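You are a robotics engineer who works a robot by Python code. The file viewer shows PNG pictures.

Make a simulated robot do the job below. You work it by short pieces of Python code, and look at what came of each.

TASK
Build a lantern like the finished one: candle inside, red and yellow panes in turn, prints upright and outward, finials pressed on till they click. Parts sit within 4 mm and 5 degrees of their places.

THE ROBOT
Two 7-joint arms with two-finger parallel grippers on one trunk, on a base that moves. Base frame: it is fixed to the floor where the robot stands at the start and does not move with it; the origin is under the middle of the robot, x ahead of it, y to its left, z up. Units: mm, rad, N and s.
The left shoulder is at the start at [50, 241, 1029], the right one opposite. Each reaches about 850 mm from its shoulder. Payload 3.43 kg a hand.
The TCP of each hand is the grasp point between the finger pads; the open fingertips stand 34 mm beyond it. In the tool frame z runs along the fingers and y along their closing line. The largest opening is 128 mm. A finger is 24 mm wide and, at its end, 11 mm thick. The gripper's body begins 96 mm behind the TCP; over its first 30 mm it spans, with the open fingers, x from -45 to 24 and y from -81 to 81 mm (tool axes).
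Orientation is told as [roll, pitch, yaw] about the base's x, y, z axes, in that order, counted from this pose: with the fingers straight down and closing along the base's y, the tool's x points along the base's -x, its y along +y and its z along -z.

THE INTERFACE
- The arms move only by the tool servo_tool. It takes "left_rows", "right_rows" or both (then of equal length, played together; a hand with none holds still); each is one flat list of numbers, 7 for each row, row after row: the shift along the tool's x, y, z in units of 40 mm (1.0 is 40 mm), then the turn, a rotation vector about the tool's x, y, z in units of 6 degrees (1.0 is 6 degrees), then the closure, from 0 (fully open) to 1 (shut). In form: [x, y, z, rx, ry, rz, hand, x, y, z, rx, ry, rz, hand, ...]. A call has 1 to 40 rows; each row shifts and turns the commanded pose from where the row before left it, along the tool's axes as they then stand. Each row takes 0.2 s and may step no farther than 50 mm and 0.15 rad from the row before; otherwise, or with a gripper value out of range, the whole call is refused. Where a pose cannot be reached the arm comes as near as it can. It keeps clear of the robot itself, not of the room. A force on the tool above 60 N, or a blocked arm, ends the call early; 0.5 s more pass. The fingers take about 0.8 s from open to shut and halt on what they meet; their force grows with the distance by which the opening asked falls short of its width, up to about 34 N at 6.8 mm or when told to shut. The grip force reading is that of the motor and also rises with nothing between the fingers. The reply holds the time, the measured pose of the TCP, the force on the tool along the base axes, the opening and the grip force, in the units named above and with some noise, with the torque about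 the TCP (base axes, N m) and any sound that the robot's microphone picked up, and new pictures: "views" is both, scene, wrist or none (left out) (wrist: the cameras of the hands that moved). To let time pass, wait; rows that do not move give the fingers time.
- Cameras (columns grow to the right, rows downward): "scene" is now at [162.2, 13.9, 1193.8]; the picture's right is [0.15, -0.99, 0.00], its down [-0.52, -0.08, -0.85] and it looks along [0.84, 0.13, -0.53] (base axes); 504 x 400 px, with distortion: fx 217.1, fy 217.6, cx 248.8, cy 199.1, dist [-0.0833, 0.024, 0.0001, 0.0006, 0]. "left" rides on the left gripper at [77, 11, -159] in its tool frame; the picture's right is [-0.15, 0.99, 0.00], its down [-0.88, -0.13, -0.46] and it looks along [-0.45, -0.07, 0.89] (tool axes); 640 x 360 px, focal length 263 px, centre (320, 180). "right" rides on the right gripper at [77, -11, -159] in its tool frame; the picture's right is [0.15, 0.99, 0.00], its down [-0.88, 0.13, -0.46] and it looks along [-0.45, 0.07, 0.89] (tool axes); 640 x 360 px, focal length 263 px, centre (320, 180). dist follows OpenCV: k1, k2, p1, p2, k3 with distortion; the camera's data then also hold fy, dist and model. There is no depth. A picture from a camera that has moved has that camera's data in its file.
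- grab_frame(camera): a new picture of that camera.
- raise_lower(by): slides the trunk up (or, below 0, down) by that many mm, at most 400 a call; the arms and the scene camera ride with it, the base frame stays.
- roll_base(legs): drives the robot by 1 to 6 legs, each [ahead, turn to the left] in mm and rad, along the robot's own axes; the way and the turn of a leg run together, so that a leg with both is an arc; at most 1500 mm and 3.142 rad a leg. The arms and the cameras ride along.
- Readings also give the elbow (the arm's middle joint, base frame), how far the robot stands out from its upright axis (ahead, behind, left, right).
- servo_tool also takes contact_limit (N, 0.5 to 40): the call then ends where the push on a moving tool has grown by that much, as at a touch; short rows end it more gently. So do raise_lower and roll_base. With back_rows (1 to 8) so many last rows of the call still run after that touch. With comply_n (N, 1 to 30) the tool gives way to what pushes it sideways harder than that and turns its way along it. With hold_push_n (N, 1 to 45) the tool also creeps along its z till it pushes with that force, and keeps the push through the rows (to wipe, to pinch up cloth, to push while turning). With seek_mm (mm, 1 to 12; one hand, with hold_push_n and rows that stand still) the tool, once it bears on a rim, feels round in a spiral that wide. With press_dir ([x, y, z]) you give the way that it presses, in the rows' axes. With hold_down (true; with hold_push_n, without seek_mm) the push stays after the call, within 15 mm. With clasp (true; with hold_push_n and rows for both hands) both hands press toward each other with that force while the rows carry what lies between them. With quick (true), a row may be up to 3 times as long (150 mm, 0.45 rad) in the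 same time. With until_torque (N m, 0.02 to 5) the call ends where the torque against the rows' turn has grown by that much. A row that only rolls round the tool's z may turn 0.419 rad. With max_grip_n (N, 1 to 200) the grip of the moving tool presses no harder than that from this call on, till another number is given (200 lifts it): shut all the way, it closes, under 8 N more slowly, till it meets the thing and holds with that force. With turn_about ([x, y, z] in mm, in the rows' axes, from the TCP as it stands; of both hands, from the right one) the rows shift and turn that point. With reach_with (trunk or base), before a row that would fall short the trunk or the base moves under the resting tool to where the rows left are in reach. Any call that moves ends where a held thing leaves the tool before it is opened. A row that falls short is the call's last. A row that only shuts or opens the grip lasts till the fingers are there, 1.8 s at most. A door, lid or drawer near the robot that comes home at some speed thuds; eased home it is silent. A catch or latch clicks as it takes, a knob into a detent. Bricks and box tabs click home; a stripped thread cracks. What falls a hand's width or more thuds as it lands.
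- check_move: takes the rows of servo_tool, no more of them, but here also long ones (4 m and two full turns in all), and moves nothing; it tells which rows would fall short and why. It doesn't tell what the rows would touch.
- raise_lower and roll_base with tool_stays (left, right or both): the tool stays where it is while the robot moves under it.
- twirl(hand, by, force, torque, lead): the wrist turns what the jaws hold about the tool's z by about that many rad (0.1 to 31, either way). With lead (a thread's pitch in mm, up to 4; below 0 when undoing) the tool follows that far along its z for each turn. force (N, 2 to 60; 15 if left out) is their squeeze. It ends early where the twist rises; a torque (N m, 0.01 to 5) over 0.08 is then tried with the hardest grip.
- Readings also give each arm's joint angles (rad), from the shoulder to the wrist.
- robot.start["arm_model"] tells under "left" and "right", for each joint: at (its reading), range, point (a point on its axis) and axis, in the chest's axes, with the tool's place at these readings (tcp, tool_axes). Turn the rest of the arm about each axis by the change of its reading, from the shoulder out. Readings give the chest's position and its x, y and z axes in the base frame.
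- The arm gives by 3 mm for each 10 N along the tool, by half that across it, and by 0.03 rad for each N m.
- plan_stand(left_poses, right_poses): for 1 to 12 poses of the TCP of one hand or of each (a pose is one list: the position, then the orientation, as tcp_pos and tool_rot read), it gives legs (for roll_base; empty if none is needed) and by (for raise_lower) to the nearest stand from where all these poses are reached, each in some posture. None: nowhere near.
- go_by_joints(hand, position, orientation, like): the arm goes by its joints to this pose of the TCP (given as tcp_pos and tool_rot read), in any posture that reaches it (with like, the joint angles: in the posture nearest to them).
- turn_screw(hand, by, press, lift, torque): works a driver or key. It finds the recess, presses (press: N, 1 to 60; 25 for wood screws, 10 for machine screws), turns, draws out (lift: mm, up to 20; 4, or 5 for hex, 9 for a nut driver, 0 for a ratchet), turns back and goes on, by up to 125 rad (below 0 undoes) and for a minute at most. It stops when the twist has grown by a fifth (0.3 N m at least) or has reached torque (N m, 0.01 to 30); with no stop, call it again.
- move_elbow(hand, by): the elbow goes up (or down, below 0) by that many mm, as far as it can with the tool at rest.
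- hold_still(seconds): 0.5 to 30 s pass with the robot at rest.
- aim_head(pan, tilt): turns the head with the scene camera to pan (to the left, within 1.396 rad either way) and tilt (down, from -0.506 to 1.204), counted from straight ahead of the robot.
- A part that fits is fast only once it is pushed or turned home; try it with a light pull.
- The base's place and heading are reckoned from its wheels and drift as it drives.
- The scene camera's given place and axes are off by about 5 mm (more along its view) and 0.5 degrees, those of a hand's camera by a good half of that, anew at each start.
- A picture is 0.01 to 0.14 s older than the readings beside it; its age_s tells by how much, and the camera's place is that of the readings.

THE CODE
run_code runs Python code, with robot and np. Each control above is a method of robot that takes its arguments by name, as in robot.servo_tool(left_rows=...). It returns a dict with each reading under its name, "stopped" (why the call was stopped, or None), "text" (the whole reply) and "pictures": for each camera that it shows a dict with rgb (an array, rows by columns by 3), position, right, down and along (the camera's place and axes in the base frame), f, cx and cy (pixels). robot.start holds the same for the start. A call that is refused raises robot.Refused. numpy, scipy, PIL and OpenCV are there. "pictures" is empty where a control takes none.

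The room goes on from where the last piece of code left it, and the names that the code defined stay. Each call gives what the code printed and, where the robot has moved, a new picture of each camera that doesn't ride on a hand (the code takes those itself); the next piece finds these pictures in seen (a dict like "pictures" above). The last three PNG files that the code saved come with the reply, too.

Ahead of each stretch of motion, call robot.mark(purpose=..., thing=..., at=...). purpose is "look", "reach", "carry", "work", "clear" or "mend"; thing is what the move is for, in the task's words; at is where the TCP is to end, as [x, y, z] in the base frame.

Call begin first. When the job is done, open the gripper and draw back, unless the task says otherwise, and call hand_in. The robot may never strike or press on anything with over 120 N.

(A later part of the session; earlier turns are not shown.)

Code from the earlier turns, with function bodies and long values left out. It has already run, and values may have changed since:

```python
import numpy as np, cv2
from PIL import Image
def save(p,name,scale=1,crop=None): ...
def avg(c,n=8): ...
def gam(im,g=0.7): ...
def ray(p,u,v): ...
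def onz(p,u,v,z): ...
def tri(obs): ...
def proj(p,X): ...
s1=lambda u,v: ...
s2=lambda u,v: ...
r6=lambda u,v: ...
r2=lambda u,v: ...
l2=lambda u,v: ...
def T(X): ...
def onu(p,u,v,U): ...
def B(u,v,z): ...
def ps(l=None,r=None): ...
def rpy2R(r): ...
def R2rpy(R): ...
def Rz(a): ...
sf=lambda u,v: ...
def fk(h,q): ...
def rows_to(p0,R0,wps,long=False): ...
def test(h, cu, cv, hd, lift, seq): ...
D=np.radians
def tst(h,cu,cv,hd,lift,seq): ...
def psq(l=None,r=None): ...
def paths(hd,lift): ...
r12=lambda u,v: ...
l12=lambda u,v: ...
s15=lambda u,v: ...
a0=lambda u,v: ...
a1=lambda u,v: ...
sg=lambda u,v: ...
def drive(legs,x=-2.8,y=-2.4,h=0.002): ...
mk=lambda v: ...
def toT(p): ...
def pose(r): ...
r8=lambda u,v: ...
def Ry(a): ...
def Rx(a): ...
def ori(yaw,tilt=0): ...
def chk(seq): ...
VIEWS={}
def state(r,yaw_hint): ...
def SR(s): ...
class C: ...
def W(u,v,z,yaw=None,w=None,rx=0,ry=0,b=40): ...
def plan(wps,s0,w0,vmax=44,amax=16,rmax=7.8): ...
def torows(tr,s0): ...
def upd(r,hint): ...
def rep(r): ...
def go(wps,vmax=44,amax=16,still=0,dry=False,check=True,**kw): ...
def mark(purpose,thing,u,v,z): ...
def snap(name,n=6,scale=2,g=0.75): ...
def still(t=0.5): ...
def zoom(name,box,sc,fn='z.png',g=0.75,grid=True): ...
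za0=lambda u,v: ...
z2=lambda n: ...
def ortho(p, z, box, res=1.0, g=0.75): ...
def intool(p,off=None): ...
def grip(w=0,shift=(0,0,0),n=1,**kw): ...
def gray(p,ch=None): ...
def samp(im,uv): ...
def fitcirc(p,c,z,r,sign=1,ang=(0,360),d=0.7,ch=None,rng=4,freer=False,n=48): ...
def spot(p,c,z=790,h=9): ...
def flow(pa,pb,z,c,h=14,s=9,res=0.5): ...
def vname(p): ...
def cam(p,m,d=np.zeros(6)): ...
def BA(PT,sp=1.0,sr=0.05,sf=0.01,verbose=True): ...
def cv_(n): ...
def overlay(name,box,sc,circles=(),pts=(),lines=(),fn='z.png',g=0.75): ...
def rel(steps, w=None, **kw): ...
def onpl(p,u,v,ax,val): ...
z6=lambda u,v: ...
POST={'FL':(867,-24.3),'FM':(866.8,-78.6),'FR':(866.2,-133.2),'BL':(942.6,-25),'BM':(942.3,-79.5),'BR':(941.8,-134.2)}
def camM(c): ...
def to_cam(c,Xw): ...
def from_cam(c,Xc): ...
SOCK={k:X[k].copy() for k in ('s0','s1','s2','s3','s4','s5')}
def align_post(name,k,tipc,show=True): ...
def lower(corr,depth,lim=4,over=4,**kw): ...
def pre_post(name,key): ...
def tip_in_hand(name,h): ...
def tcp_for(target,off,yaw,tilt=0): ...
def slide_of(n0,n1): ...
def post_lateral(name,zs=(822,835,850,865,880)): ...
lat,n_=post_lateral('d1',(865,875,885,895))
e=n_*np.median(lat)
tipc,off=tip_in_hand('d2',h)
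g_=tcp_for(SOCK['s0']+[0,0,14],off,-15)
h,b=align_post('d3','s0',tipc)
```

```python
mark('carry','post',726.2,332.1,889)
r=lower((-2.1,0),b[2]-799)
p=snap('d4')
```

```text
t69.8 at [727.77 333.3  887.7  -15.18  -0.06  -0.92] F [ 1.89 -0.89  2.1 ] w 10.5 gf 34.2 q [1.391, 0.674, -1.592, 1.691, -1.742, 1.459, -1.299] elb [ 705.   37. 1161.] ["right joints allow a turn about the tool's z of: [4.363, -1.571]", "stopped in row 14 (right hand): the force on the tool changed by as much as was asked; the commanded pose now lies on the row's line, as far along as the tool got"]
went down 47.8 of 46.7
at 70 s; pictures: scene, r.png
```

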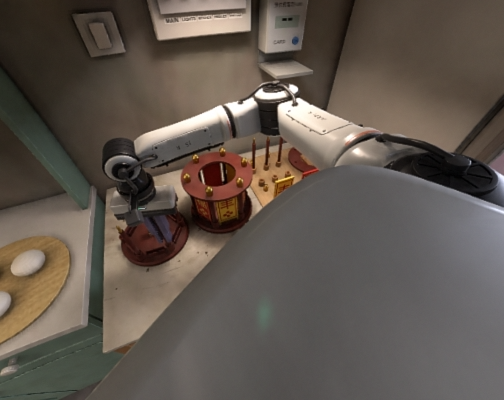

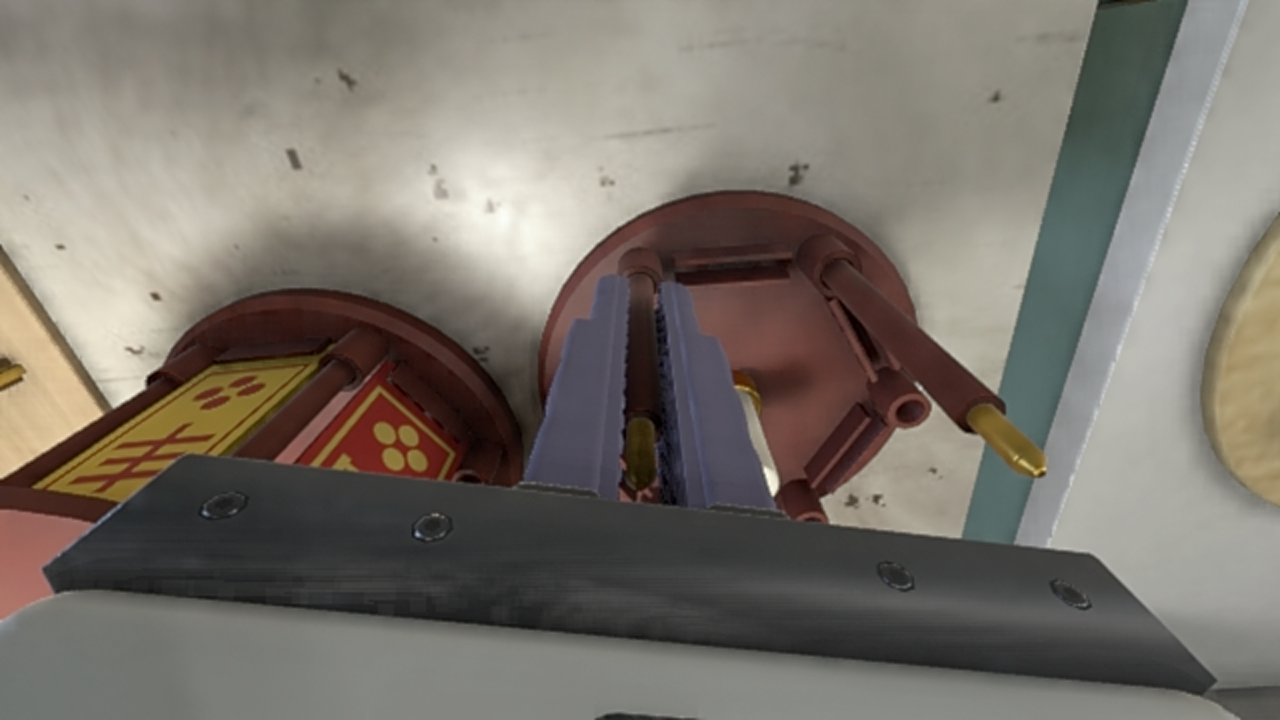

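```python
def pre_post(name,key):
    c=cv_(name);a=np.degrees(np.arctan2(*(c['position'][:2]-POST[key])[::-1]))
    h,q=fitcirc(c,POST[key],815.5,10.1,sign=-1,ang=(a-85,a+85),ch=[0,.5,.5],rng=3)
    C.hh=np.array(h,float);lat,n=post_lateral(name,(865,875,885,895))
    print('holder',h,round(q,2),'lateral',lat)
    overlay(name,(280,60,360,260),5,[([*h,815.5],10.1),([*h,927.2],3.75)],fn='z2.png')
    return h,n*np.median(lat)
def slide_of(n0,n1,h):
    c0,c1=cv_(n0),cv_(n1);zs=927.2;s0=np.r_[h,zs];a0_=np.degrees(np.arctan2(*(c0['position']-s0)[1::-1]))
    sh,_=fitcirc(c0,s0,zs,3.75,sign=-1,ang=(a0_-80,a0_+80),ch=[0,1,0],rng=3,d=.35)
    shc=to_cam(c0,[*sh,zs]);s1=from_cam(c1,shc);a1_=np.degrees(np.arctan2(*(c1['position']-s1)[1::-1]))
    im=np.sqrt(gray(c1,[0,1,-.6]).clip(0)+2);aa=D(np.linspace(a1_-80,a1_+80,40));e=np.stack([np.cos(aa),np.sin(aa),0*aa],1)
    ds=np.arange(-4,25,.1);sc=[np.mean(samp(im,proj(c1,s1-[0,0,d_]+3.4*e))-samp(im,proj(c1,s1-[0,0,d_]+4.1*e))) for d_ in ds]
    return round(ds[int(np.argmax(sc))],1)
def WT(u,v,z,yaw,w=None,b=40,t=15): return W(u,v,z,yaw,w,ry=-t,b=b)
def reach_back(key,yaw=-17):
    u,v=POST[key];d=np.array([np.cos(D(yaw)),np.sin(D(yaw))]);s=C.s.copy()
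    mark('reach','post',u,v,880)
    return [W(s[0],s[1],1032,s[3],w=26,ry=s[5],b=25),WT(*(np.array([u,v])-95*d),1035,yaw,w=30,b=60),WT(*(np.array([u,v])-60*d),915,yaw,b=50),WT(u,v,880,yaw)]
mark('clear','post',728,333,1030)
r=grip(24,n=1)
r=go(reach_back('BL'),still=1)
p=snap('e1');h,e=pre_post('e1','BL')
```

```text
t70.6 at [724.7  333.75 887.9  -15.01   0.11  -0.4 ] F [ 0.66 -0.3   0.8 ] w 23.7 gf 0.1 q [1.388, 0.674, -1.59, 1.689, -1.737, 1.457, -1.302] elb [ 705.   37. 1161.] ["right joints allow a turn about the tool's z of: [4.363, -1.571]"]
t74.8 at [944.02 -26.36 878.1  -17.02  -0.06 -14.67] F [0.93 0.16 0.5 ] w 29.6 gf 0.0 q [1.367, 1.328, -1.644, 1.351, -1.777, 1.136, -2.197] elb [ 630. -145. 1189.] ["right joints allow a turn about the tool's z of: [5.061, -0.698]"]
holder [940.15 -25.77] 0.15 lateral [0.25 0.3  0.35 0.25]
at 75 s; pictures: scene, r.png, z2.png
```

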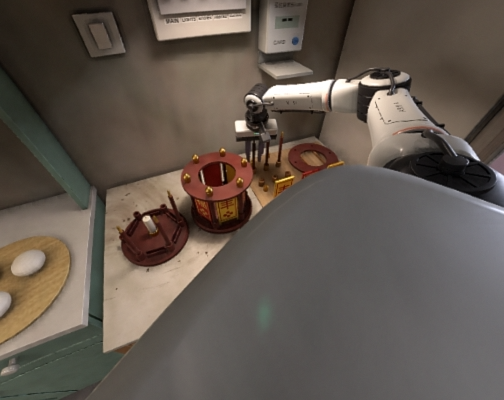

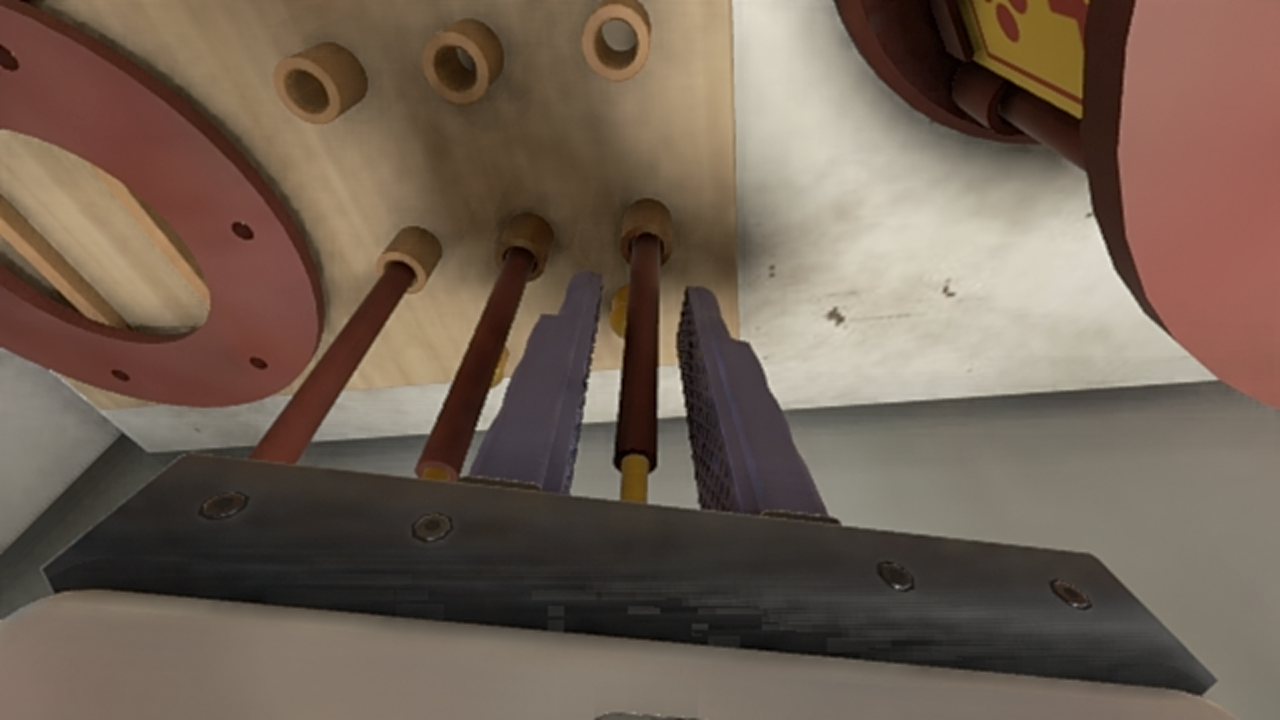

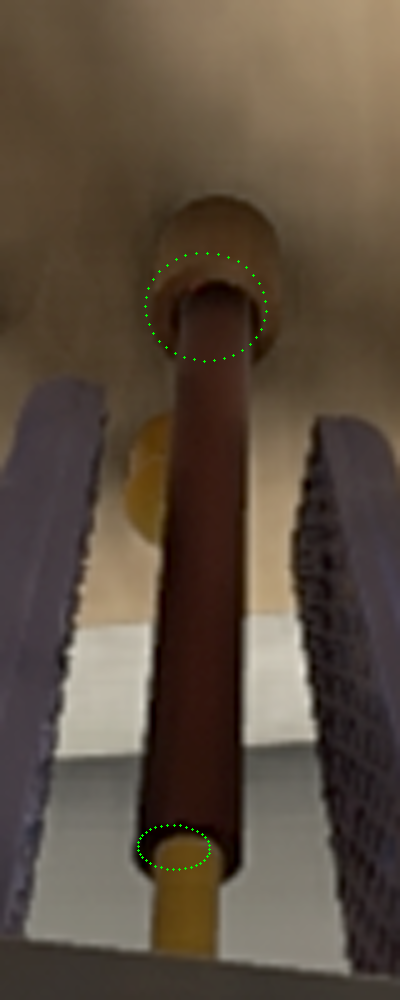

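```python
def take_back(key,e,k,yaw2,name):
    u,v=POST[key];mark('reach','post',u,v,880)
    r=grip(0,shift=e,n=2)
    if not 9<r['right_width']<13: raise Exception('grip')
    p=snap(name+'2',scale=0)
    c=cv_(name+'2');s0=np.r_[POST[key],927.2];a=np.degrees(np.arctan2(*(c['position']-s0)[1::-1]))
    sh,q=fitcirc(c,s0,927.2,3.75,sign=-1,ang=(a-80,a+80),ch=[0,1,0],rng=3,d=.35);print('pin',sh,q)
    tipc,off=tip_in_hand(name+'2',POST[key]);print(off)
    g_=tcp_for(SOCK[k]+[0,0,14],off,yaw2,15)
    mark('carry','post',*g_)
    r=rel([(0,0,2),(0,0,4),(0,0,6),(0,0,8),(0,0,8),(0,0,9)])
    p=snap(name+'2b',scale=0);sl=slide_of(name+'2',name+'2b',POST[key]);print('slide',sl)
    return tipc,g_,sl
tipc,g_,sl=take_back('BL',e,'s3',25,'e')
def carry_back(g_,yaw2,dry=False):
    s=C.s.copy();d=np.array([np.cos(D(s[3])),np.sin(D(s[3]))])
    return go([WT(*(s[:2]-75*d),950,s[3],b=45),WT(*(s[:2]-100*d),1088,s[3],b=60),WT(g_[0],g_[1],1088,yaw2,b=50),WT(*g_,yaw2)],still=1,dry=dry)
if abs(sl)<2:
    r=carry_back(g_,25)
    p=snap('e3');print(slide_of('e2','e3',POST['BL']));h,b=align_post('e3','s3',tipc)
```

```text
t76.0 at [943.03 -26.92 878.1  -17.07  -0.   -14.78] F [ 0.8  -0.73  0.1 ] w 10.8 gf 33.9 q [1.367, 1.326, -1.644, 1.347, -1.777, 1.136, -2.199] elb [ 631. -144. 1190.] ["right joints allow a turn about the tool's z of: [5.061, -0.698]"]
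pin [941.74 -24.56] 1.375989603453372
[23.67  1.89 85.9 ]
t77.6 at [943.69 -27.22 916.9  -17.07  -0.11 -14.78] F [-0.49  0.78  0.  ] w 10.8 gf 33.8 q [1.428, 1.354, -1.597, 1.384, -1.778, 1.241, -2.215] elb [ 627. -155. 1194.] ["right joints allow a turn about the tool's z of: [5.236, -0.698]"]
slide 0.0
t81.9 at [879.05 412.19 930.1   25.15  -0.06 -14.78] F [-0.61 -0.72  0.3 ] w 10.8 gf 34.2 q [1.447, 0.429, -1.508, 1.101, -1.864, 1.347, -2.337] elb [ 705.  109. 1173.] ["right joints allow a turn about the tool's z of: [5.76, -0.698]"]
-0.1
socket [875.13 411.42] model [878.71 412.37] 2.31 tip [876.54 414.37] pred [876.53 414.31 840.48] 0.47 corr [-1.41 -2.95]
at 82 s; pictures: scene, r.png, z1.png
```

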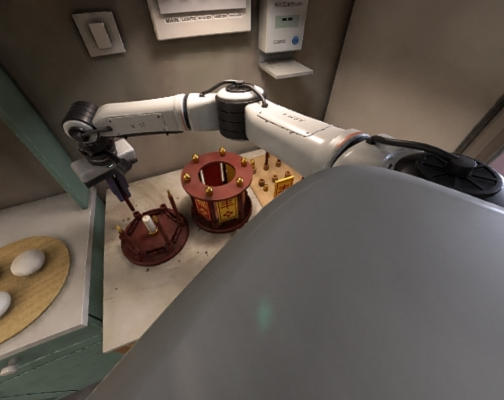

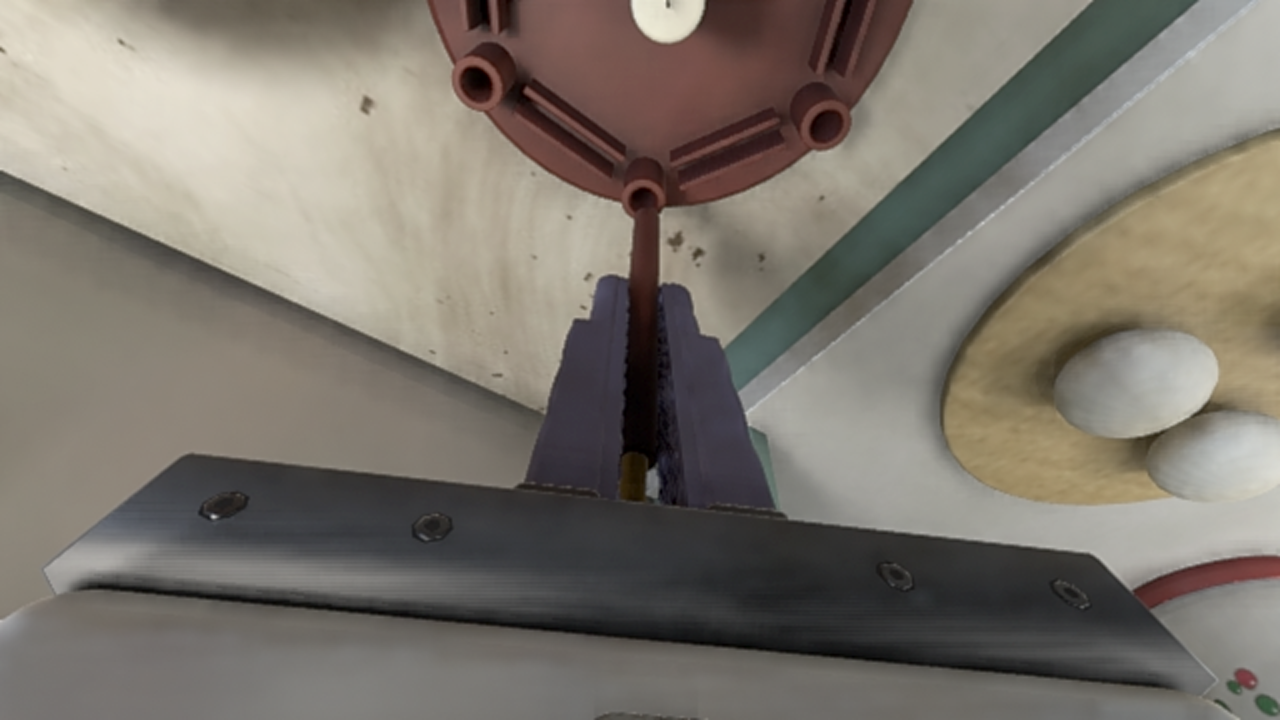

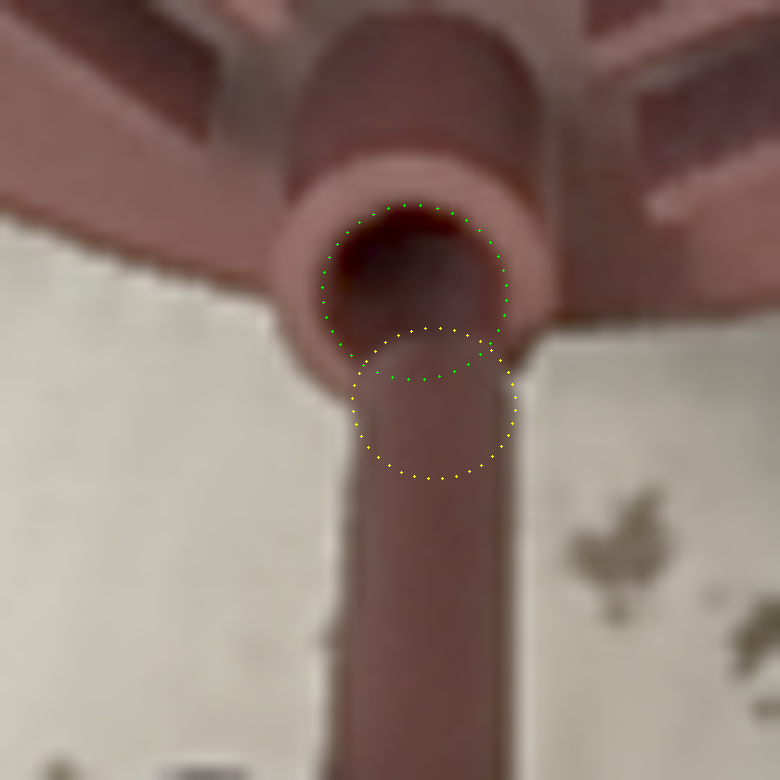

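```python
HC=np.mean([SOCK[k] for k in SOCK],0);print(HC,[round(np.linalg.norm(SOCK[k][:2]-HC[:2]),2) for k in SOCK],[round(np.degrees(np.arctan2(*(SOCK[k]-HC)[1::-1])),2) for k in SOCK])
c=cv_('e3');F={}
for k in ('s2','s3','s4'):
    F[k]=fitcirc(c,SOCK[k],829.8,6.7,freer=True,rng=5,ang=(110,290) if k=='s3' else (0,360))[0];print(k,SOCK[k],F[k])
print(np.linalg.norm(F['s2'][:2]-F['s4'][:2]),np.linalg.norm(SOCK['s2'][:2]-SOCK['s4'][:2]))
for c_ in [(904,456),(928,277),(887,501)]: print(c_,flow(cv_('b3'),c,788,c_,h=10,s=6),flow(cv_('a5'),c,788,c_,h=10,s=6))
for n in ('c3','c4','d3','d4'):
    print(n,'spot',flow(cv_('a1'),cv_(n),788,(696,410),h=9,s=6),'plate',fitcirc(cv_(n),HC,799,103,sign=1,ang=(140,225),rng=3,ch=[0,.5,.5])[0])
```

```text
[803.12 372.69 829.79] [np.float64(85.2), np.float64(85.11), np.float64(85.06), np.float64(85.37), np.float64(85.33), np.float64(85.08)] [np.float64(-152.25), np.float64(-92.5), np.float64(-32.51), np.float64(27.69), np.float64(87.52), np.float64(147.67)]
s2 [874.85 326.97 829.78] [871.68 326.65   6.74]
s3 [878.71 412.37 828.98] [874.42 411.04   6.36]
s4 [806.8  457.94 828.54] [803.49 456.3    6.85]
146.48431606906675 147.59083041232248
(904, 456) (array([-3.66, -0.9 ]), np.float32(0.9760664)) (array([-3.9, -1.8]), np.float32(0.96178204))
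(928, 277) (array([-3.77,  0.62]), np.float32(0.9779025)) None
(887, 501) None (array([-3.59, -2.16]), np.float32(0.9624537))
c3 spot (array([-0.35,  2.04]), np.float32(0.88985664)) plate [800.99 375.67]
c4 spot (array([0.01, 2.36]), np.float32(0.8967962)) plate [801.   376.01]
d3 spot (array([0.24, 2.71]), np.float32(0.89034355)) plate [801.23 373.55]
d4 spot (array([-0.48,  0.87]), np.float32(0.91391784)) plate [800.12 371.79]
at 82 s; pictures: none, as the robot has not moved
```

```python
mark('carry','post',878.2,409.5,888)
r=lower((-0.8,-2.6),b[2]-797.5)
p=snap('e4')
```

```text
t85.1 at [879.75 410.77 886.    25.15  -0.06 -14.9 ] F [0.95 0.26 1.4 ] w 10.8 gf 34.1 q [1.379, 0.421, -1.531, 1.07, -1.894, 1.267, -2.337] elb [ 700.  114. 1150.] ["right joints allow a turn about the tool's z of: [5.76, -0.698]", "stopped in row 13 (right hand): the force on the tool changed by as much as was asked; the commanded pose now lies on the row's line, as far along as the tool got"]
went down 44.1 of 43.0
at 85 s; pictures: scene, r.png
```

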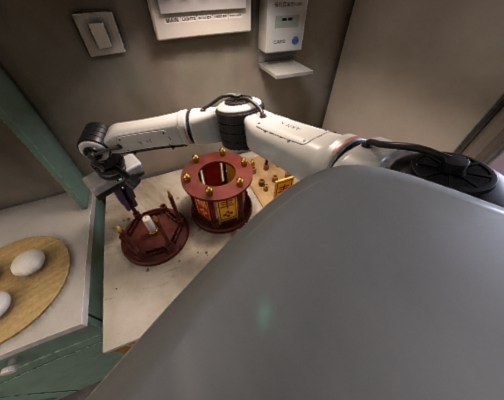

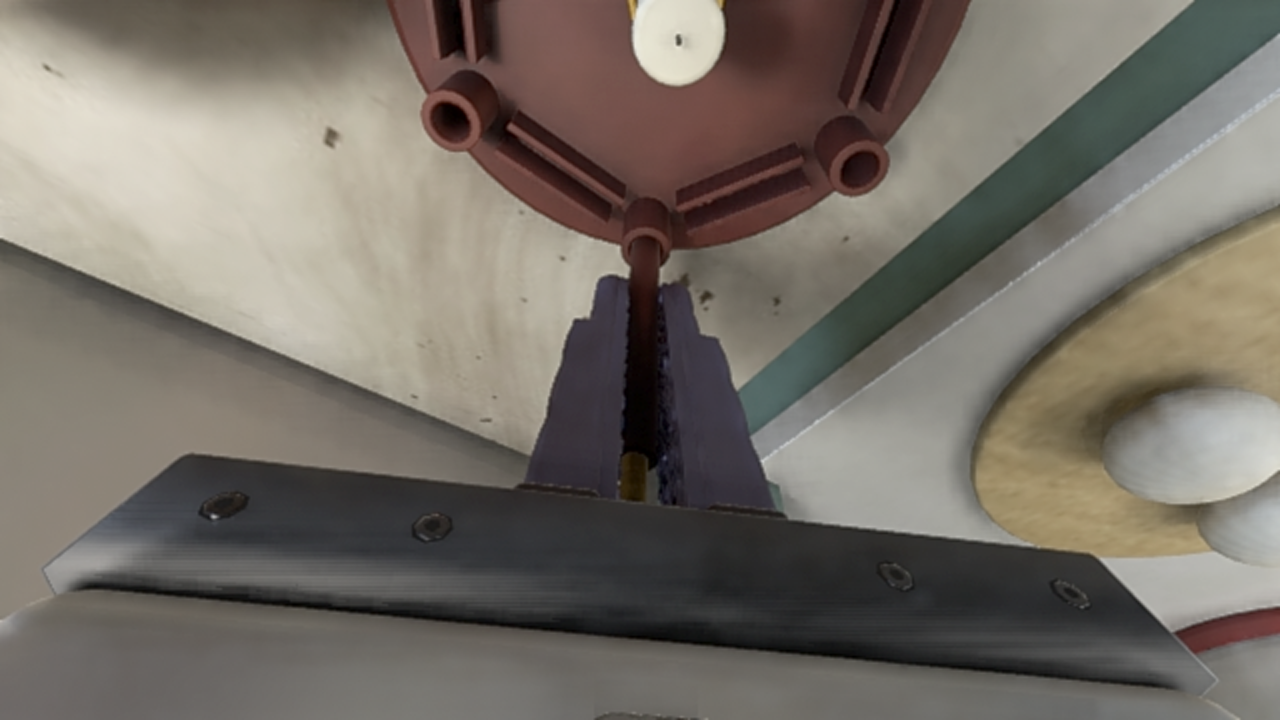

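```python
mark('clear','post',879,411,1030)
r=grip(24,n=1)
r=go(reach_back('BM'),still=1)
p=snap('f1');h,e=pre_post('f1','BM')
```

```text
t85.9 at [879.55 409.39 885.5   25.15  -0.06 -14.78] F [1.13 0.14 0.5 ] w 24.7 gf 0.0 q [1.379, 0.424, -1.532, 1.077, -1.895, 1.267, -2.334] elb [ 697.  113. 1152.] ["right joints allow a turn about the tool's z of: [5.76, -0.698]"]
t90.6 at [941.87 -81.13 880.2  -17.42   0.23 -15.3 ] F [0.44 0.24 0.1 ] w 29.8 gf 0.0 q [1.326, 1.417, -1.618, 1.318, -1.735, 1.091, -2.318] elb [ 612. -170. 1194.] ["right joints allow a turn about the tool's z of: [5.236, -0.698]"]
holder [938.73 -80.67] 0.19 lateral [-0.6  -0.5  -0.45 -0.4 ]
at 91 s; pictures: scene, r.png, z2.png
```

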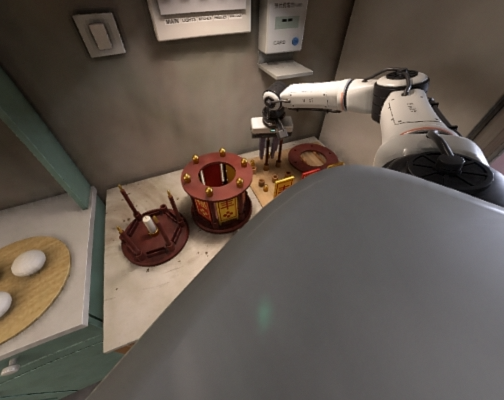

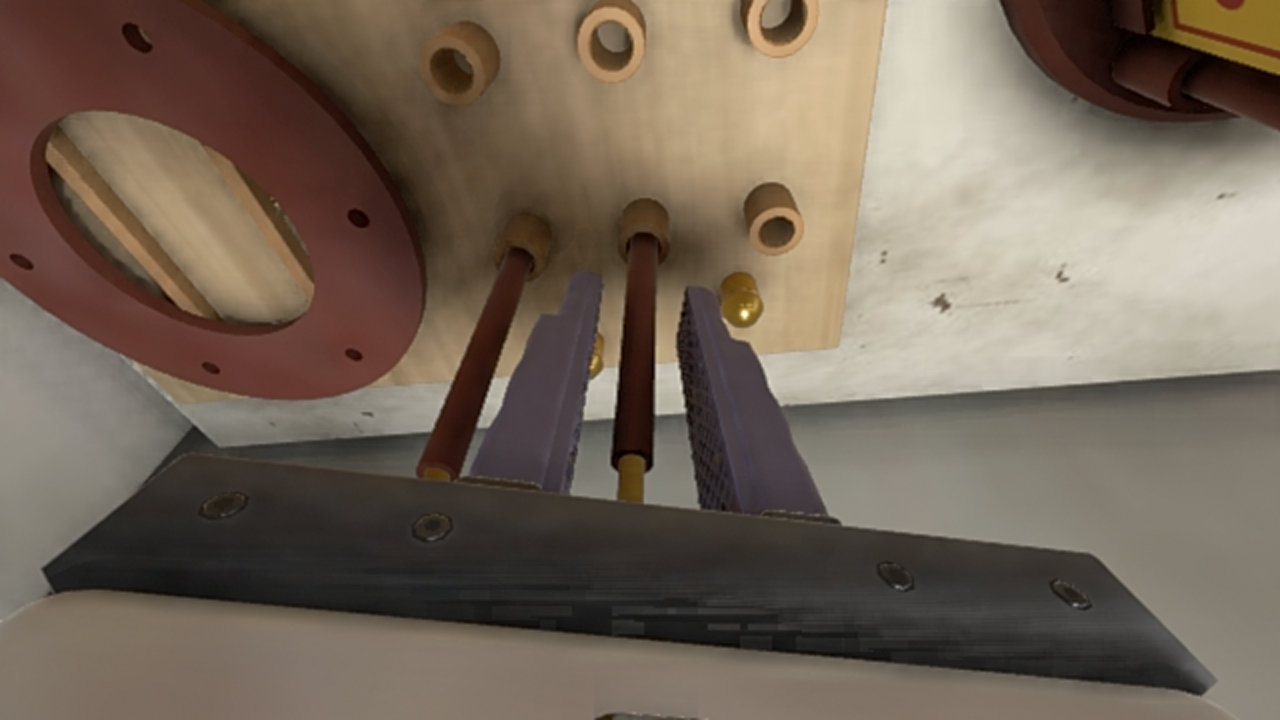

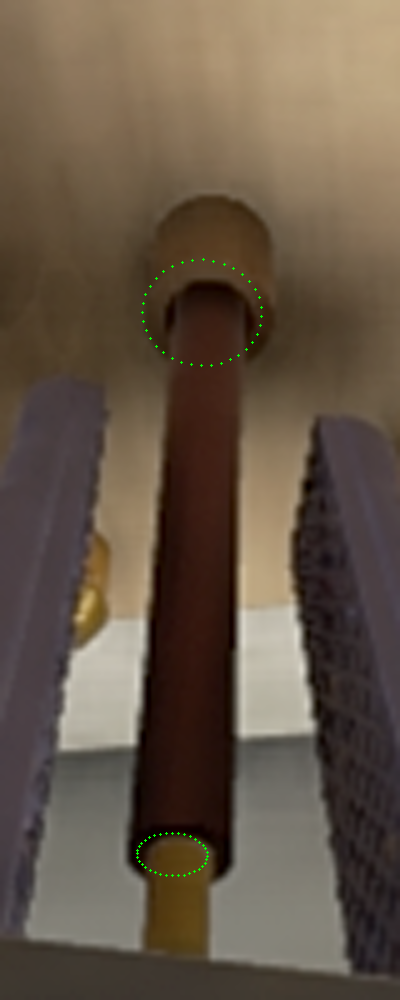

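```python
tipE=tipc.copy()
tipc,g_,sl=take_back('BM',e,'s4',42,'f');print(tipc,tipE)
if abs(sl)<2:
    r=carry_back(g_,42)
    p=snap('f3');print(slide_of('f2','f3',POST['BM']));h,b=align_post('f3','s4',tipE)
```

```text
t91.8 at [941.86 -81.23 880.4  -17.42   0.23 -15.3 ] F [ 0.35 -1.06 -0.6 ] w 10.8 gf 33.9 q [1.326, 1.417, -1.616, 1.319, -1.737, 1.091, -2.316] elb [ 613. -170. 1192.] ["right joints allow a turn about the tool's z of: [5.236, -0.698]"]
pin [939.53 -79.46] 1.2147232341618983
[24.21  1.16 88.14]
t93.4 at [940.87 -81.08 918.2  -17.42   0.23 -15.3 ] F [ 0.44 -0.47 -0.2 ] w 10.8 gf 33.7 q [1.382, 1.449, -1.564, 1.356, -1.747, 1.197, -2.33] elb [ 604. -173. 1198.] ["right joints allow a turn about the tool's z of: [5.236, -0.524]"]
slide 0.0
[  2.19 -64.32 244.14] [  2.61 -65.5  241.18]
t98.3 at [806.84 457.66 932.6   42.     0.4  -14.9 ] F [ 0.19 -0.74  0.  ] w 10.8 gf 34.2 q [1.45, 0.396, -1.511, 1.283, -1.848, 1.351, -2.423] elb [ 703.  122. 1167.] ["right joints allow a turn about the tool's z of: [5.934, -0.524]"]
-0.2
socket [806.8  456.16] model [806.8  457.94] 2.15 tip [799.73 465.2 ] pred [805.78 459.6  844.67] 0.95 corr [ 7.07 -9.03]
at 98 s; pictures: scene, r.png, z1.png
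```

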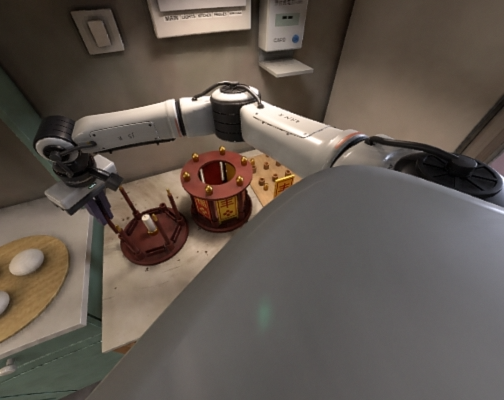

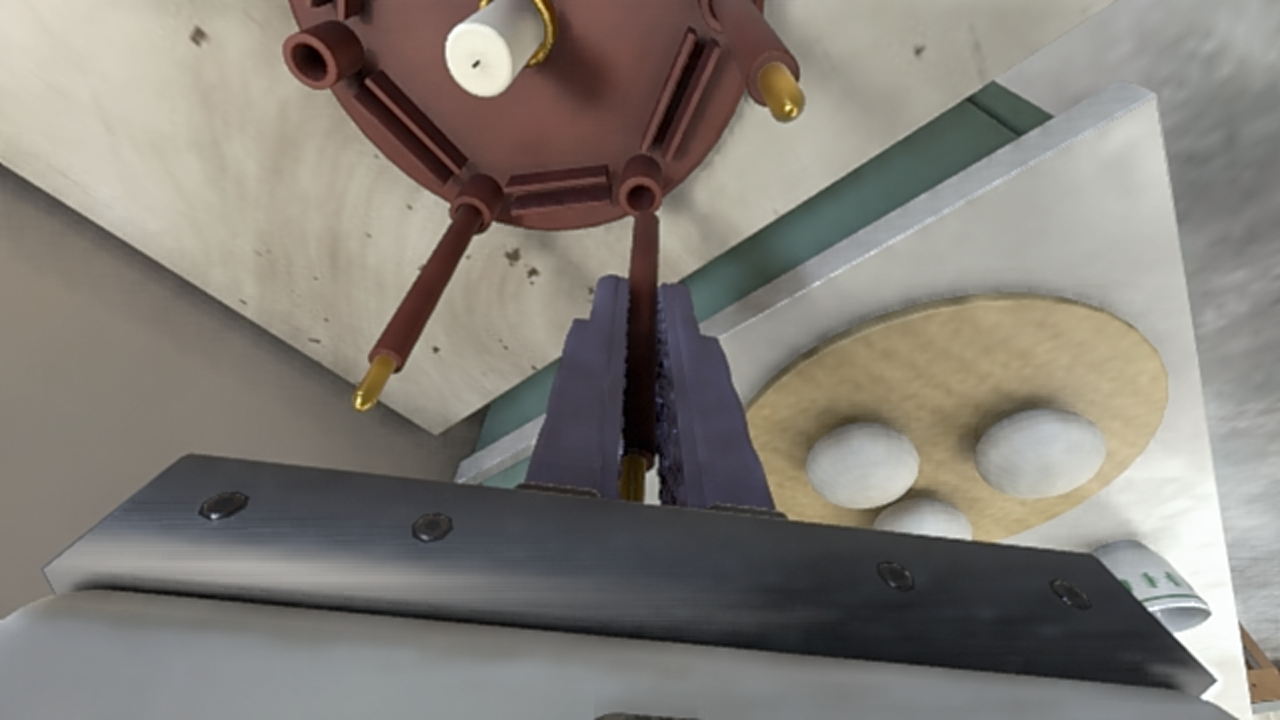

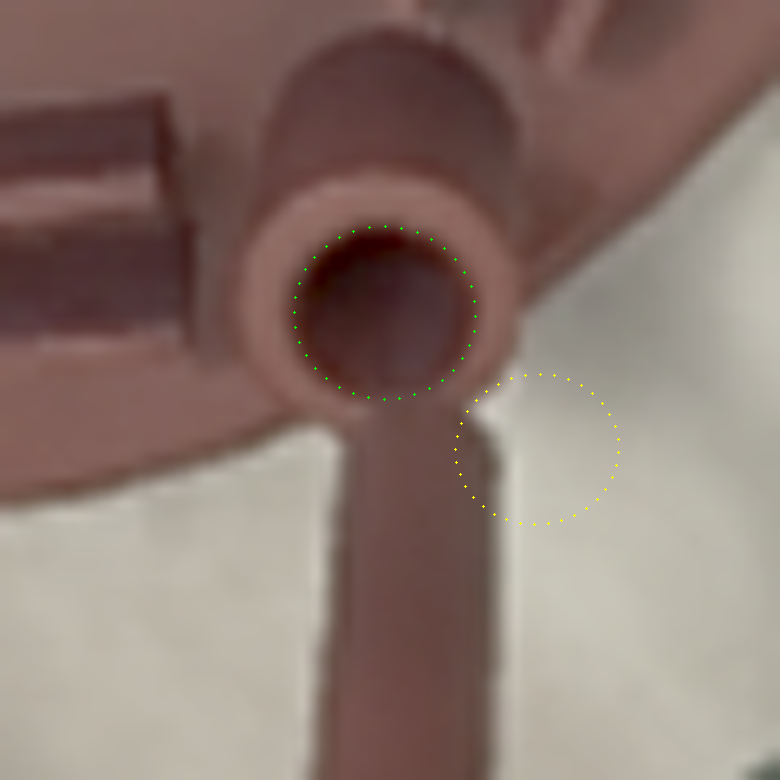

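```python
c=cv_('f3');t=from_cam(c,tipE)
F={k:fitcirc(c,SOCK[k],829.8,6.7,freer=True,rng=5)[0] for k in ('s2','s4')};print(F,np.linalg.norm(F['s2'][:2]-F['s4'][:2]),85.2*3**.5)
u0,v0=proj(c,SOCK['s4'])[0].astype(int)
overlay('f3',(u0-30,v0-25,u0+30,v0+35),13,[([*h,SOCK['s4'][2]],6.7),(t,5.75,(255,255,0))],fn='z1.png',g=0.55);print(t,h-t[:2])
```

```text
{'s2': array([874.7 , 325.39,   6.85]), 's4': array([806.52, 455.66,   6.75])} 147.03208447287156 147.57072880486834
[805.78 459.6  844.67] [ 1.02 -3.44]
at 98 s; pictures: z1.png
```

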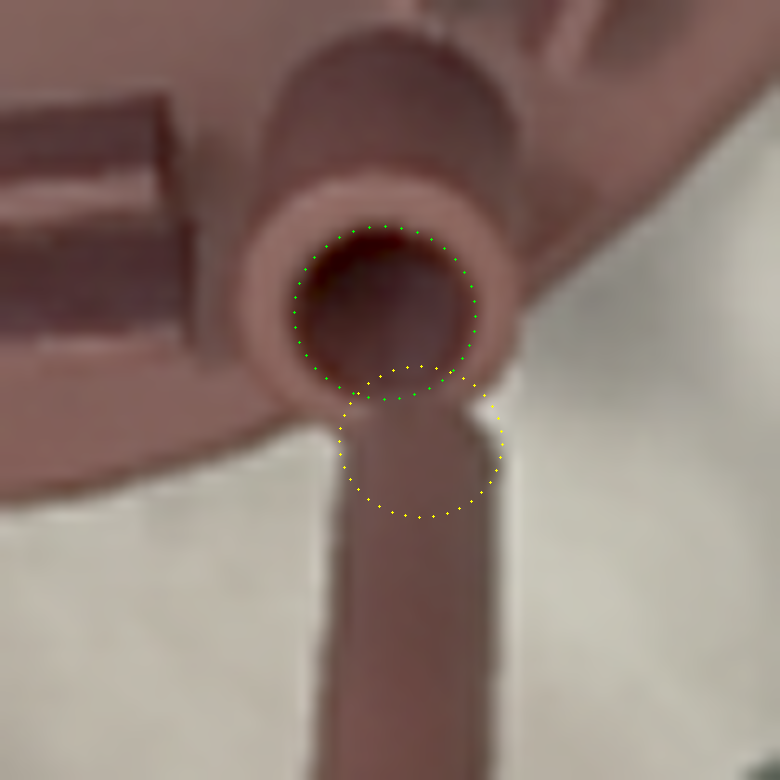

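```python
def strip(names,box,sc,fn='z2.png',lo=1,hi=99,g=0.7):
    ims=[]
    for n in names:
        a=VIEWS[n]['rgb'][box[1]:box[3],box[0]:box[2]].astype(float);a=(a/255)**g
        l,h_=np.percentile(a,[lo,hi]);a=(np.clip((a-l)/(h_-l),0,1)*255).astype(np.uint8)
        ims.append(cv2.resize(a,None,fx=sc,fy=sc,interpolation=cv2.INTER_CUBIC))
    Image.fromarray(np.hstack(ims)).save(fn)
strip(['e2b','e3','f2b','f3'],(306,82,338,130),12,hi=70)
print(proj(cv_('f3'),t),(proj(cv_('f3'),t)-[306,82]+.5)*12)
```

```text
[[322.87 108.6 ]] [[208.4  325.19]]
at 98 s; pictures: z2.png
```

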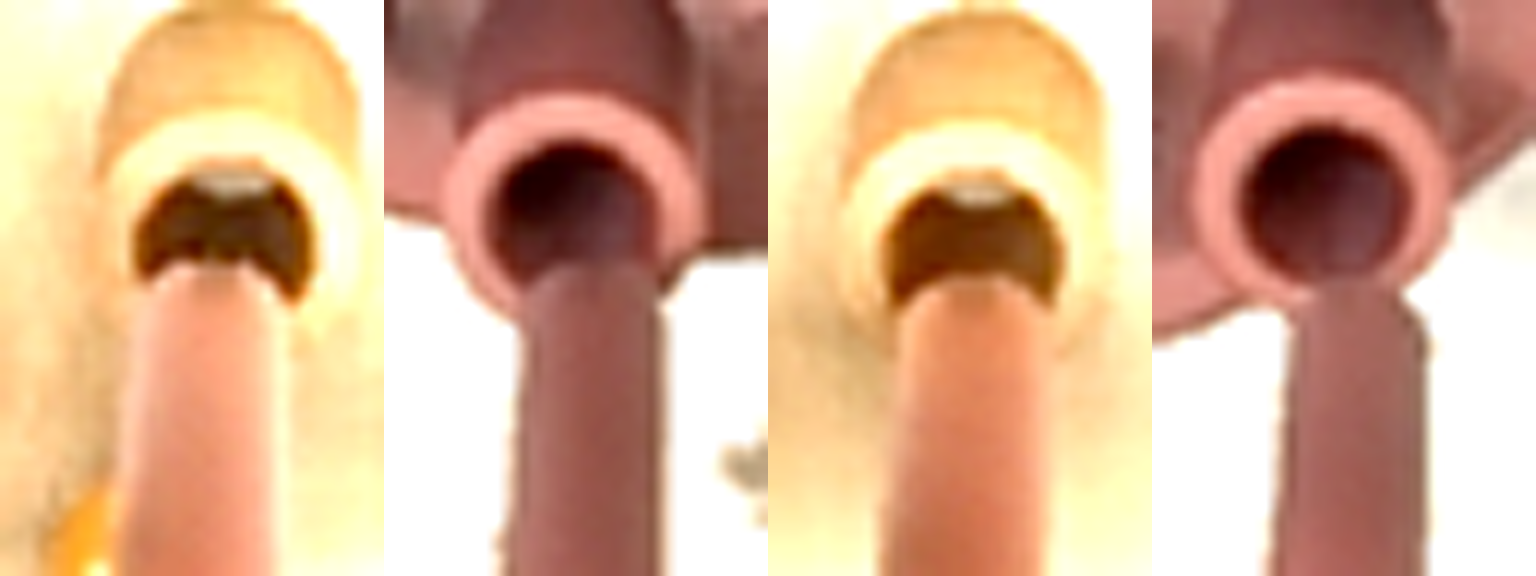

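```python
zt=from_cam(c,tipc)[2];t=onz(c,322.75,109.9,zt);hh=fitcirc(c,SOCK['s4'],829,6.75,rng=3)[0];print(t,hh,hh-t[:2])
mark('carry','post',807.8,454.5,888)
r=lower(hh-t[:2],zt-798)
p=snap('f4')
```

```text
[807.15 461.1  843.29] [806.78 455.93] [-0.38 -5.18]
t101.5 at [806.02 453.53 887.8   42.     0.4  -15.58] F [0.93 1.48 1.  ] w 10.8 gf 34.4 q [1.379, 0.407, -1.545, 1.281, -1.901, 1.264, -2.412] elb [ 697.  116. 1147.] ["right joints allow a turn about the tool's z of: [5.934, -0.524]", "stopped in row 14 (right hand): the force on the tool changed by as much as was asked; the commanded pose now lies on the row's line, as far along as the tool got"]
went down 44.8 of 45.3
at 102 s; pictures: scene, r.png
```

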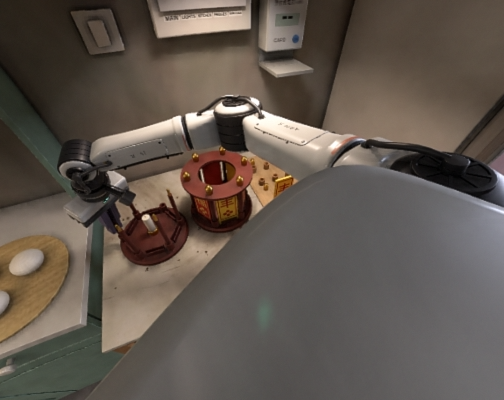

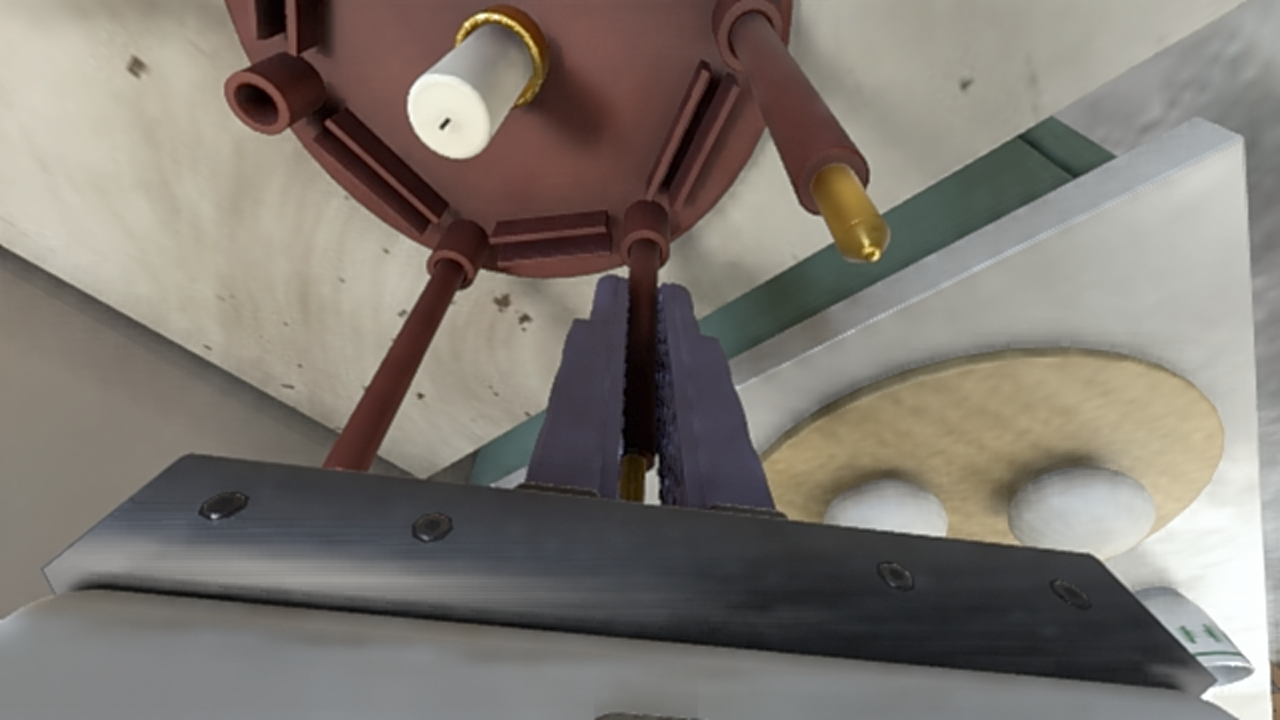

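```python
mark('clear','post',806,454,1030)
r=grip(24,n=1)
r=go(reach_back('BR'),still=1)
p=snap('g1');h,e=pre_post('g1','BR')
```

```text
t102.3 at [807.23 452.14 888.1   42.17   0.11 -15.01] F [ 0.56 -0.29  0.9 ] w 24.7 gf 0.1 q [1.381, 0.401, -1.545, 1.272, -1.895, 1.272, -2.417] elb [ 700.  120. 1148.] ["right joints allow a turn about the tool's z of: [5.934, -0.524]"]
t107.2 at [ 940.37 -132.26  878.8   -16.96    0.17  -14.73] F [-0.25  0.34  0.8 ] w 29.7 gf 0.1 q [1.258, 1.47, -1.548, 1.216, -1.655, 1.077, -2.499] elb [ 600. -179. 1191.] ["right joints allow a turn about the tool's z of: [5.411, -0.524]"]
holder [ 937.26 -135.35] 0.81 lateral [-1.45 -1.4  -1.35 -1.35]
at 107 s; pictures: scene, r.png, z2.png
```

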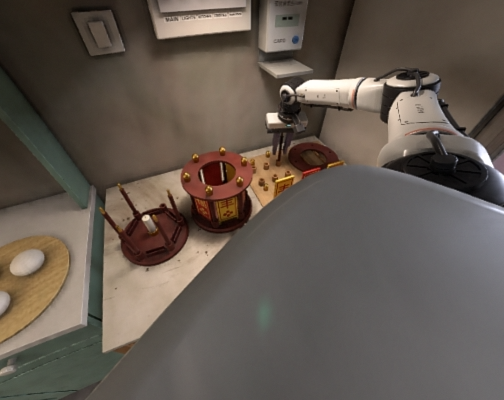

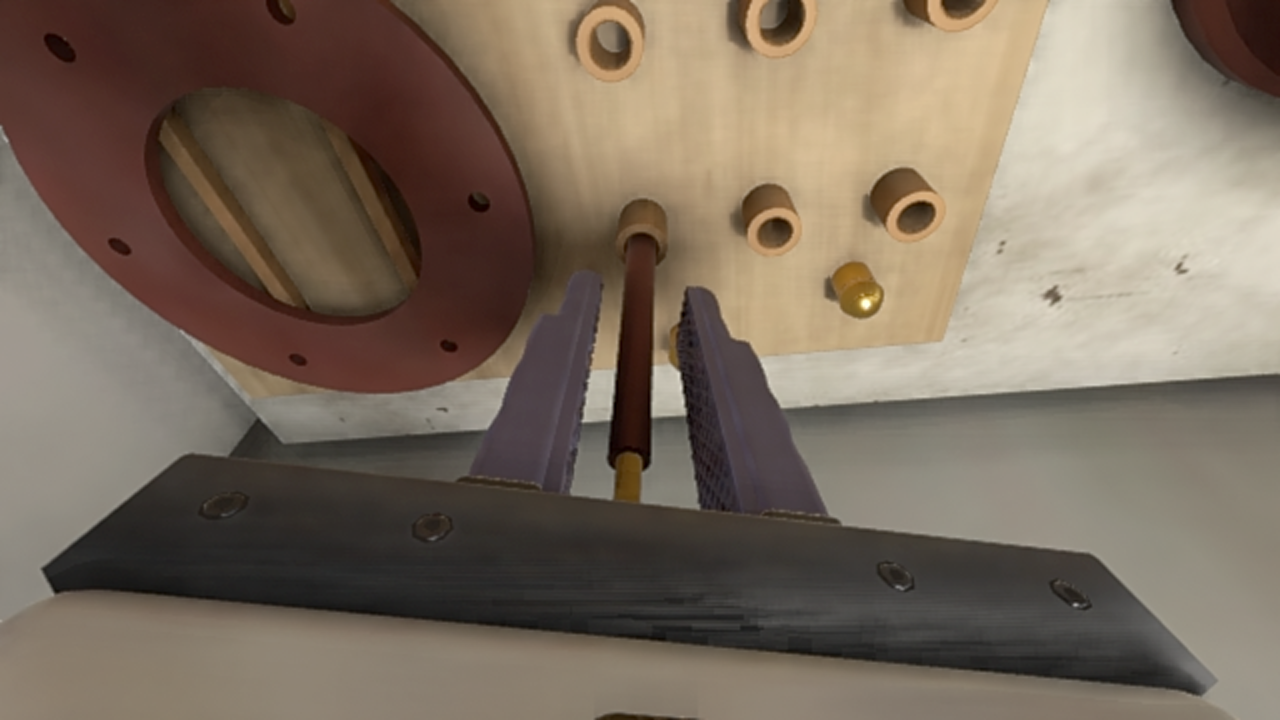

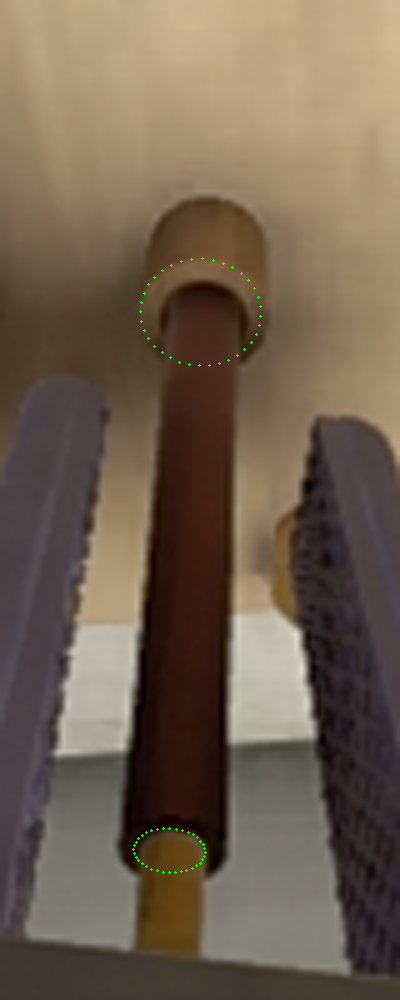

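```python
tipc,g_,sl=take_back('BR',e,'s2',-35,'g');print(tipc,tipE)
if abs(sl)<2:
    r=carry_back(g_,-35)
    p=snap('g3');print(slide_of('g2','g3',POST['BR']))
    c=cv_('g3');hh=fitcirc(c,SOCK['s2'],829.5,6.75,rng=4)[0];t=from_cam(c,tipE);print(hh,t,from_cam(c,tipc))
    u0,v0=proj(c,SOCK['s2'])[0].astype(int)
    overlay('g3',(u0-30,v0-25,u0+30,v0+35),13,[([*hh,829.5],6.7),(t,5.75,(255,255,0))],fn='z1.png',g=0.55)
    strip(['e2b','f2b','g2b','g3'],(306,82,338,130),12,hi=70)
```

```text
t108.0 at [ 940.09 -134.85  880.    -17.07    0.11  -14.78] F [ 0.22 -0.54  1.  ] w 10.9 gf 34.3 q [1.257, 1.471, -1.546, 1.218, -1.656, 1.077, -2.499] elb [ 598. -179. 1190.] ["right joints allow a turn about the tool's z of: [5.411, -0.524]"]
pin [ 945.83 -130.72] 1.4804542206351723
[21.82  1.1  88.36]
t109.6 at [ 940.16 -135.06  917.5   -17.07    0.17  -14.78] F [-0.49  0.07 -0.6 ] w 10.9 gf 33.6 q [1.312, 1.504, -1.489, 1.257, -1.686, 1.185, -2.505] elb [ 592. -186. 1196.] ["right joints allow a turn about the tool's z of: [5.411, -0.349]"]
slide 0.0
[  1.98 -62.22 243.99] [  2.61 -65.5  241.18]
t114.0 at [873.03 327.15 932.5  -34.72  -0.06 -15.01] F [-0.29 -0.56  0.1 ] w 10.9 gf 33.8 q [1.496, 0.518, -1.59, 1.213, -1.864, 1.569, -1.279] elb [ 707.   85. 1186.] ["right joints allow a turn about the tool's z of: [4.363, -1.745]"]
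0.3
[873.14 328.44] [871.18 328.81 841.88] [874.76 326.32 842.02]
at 114 s; pictures: scene, r.png, z1.png, z2.png
```

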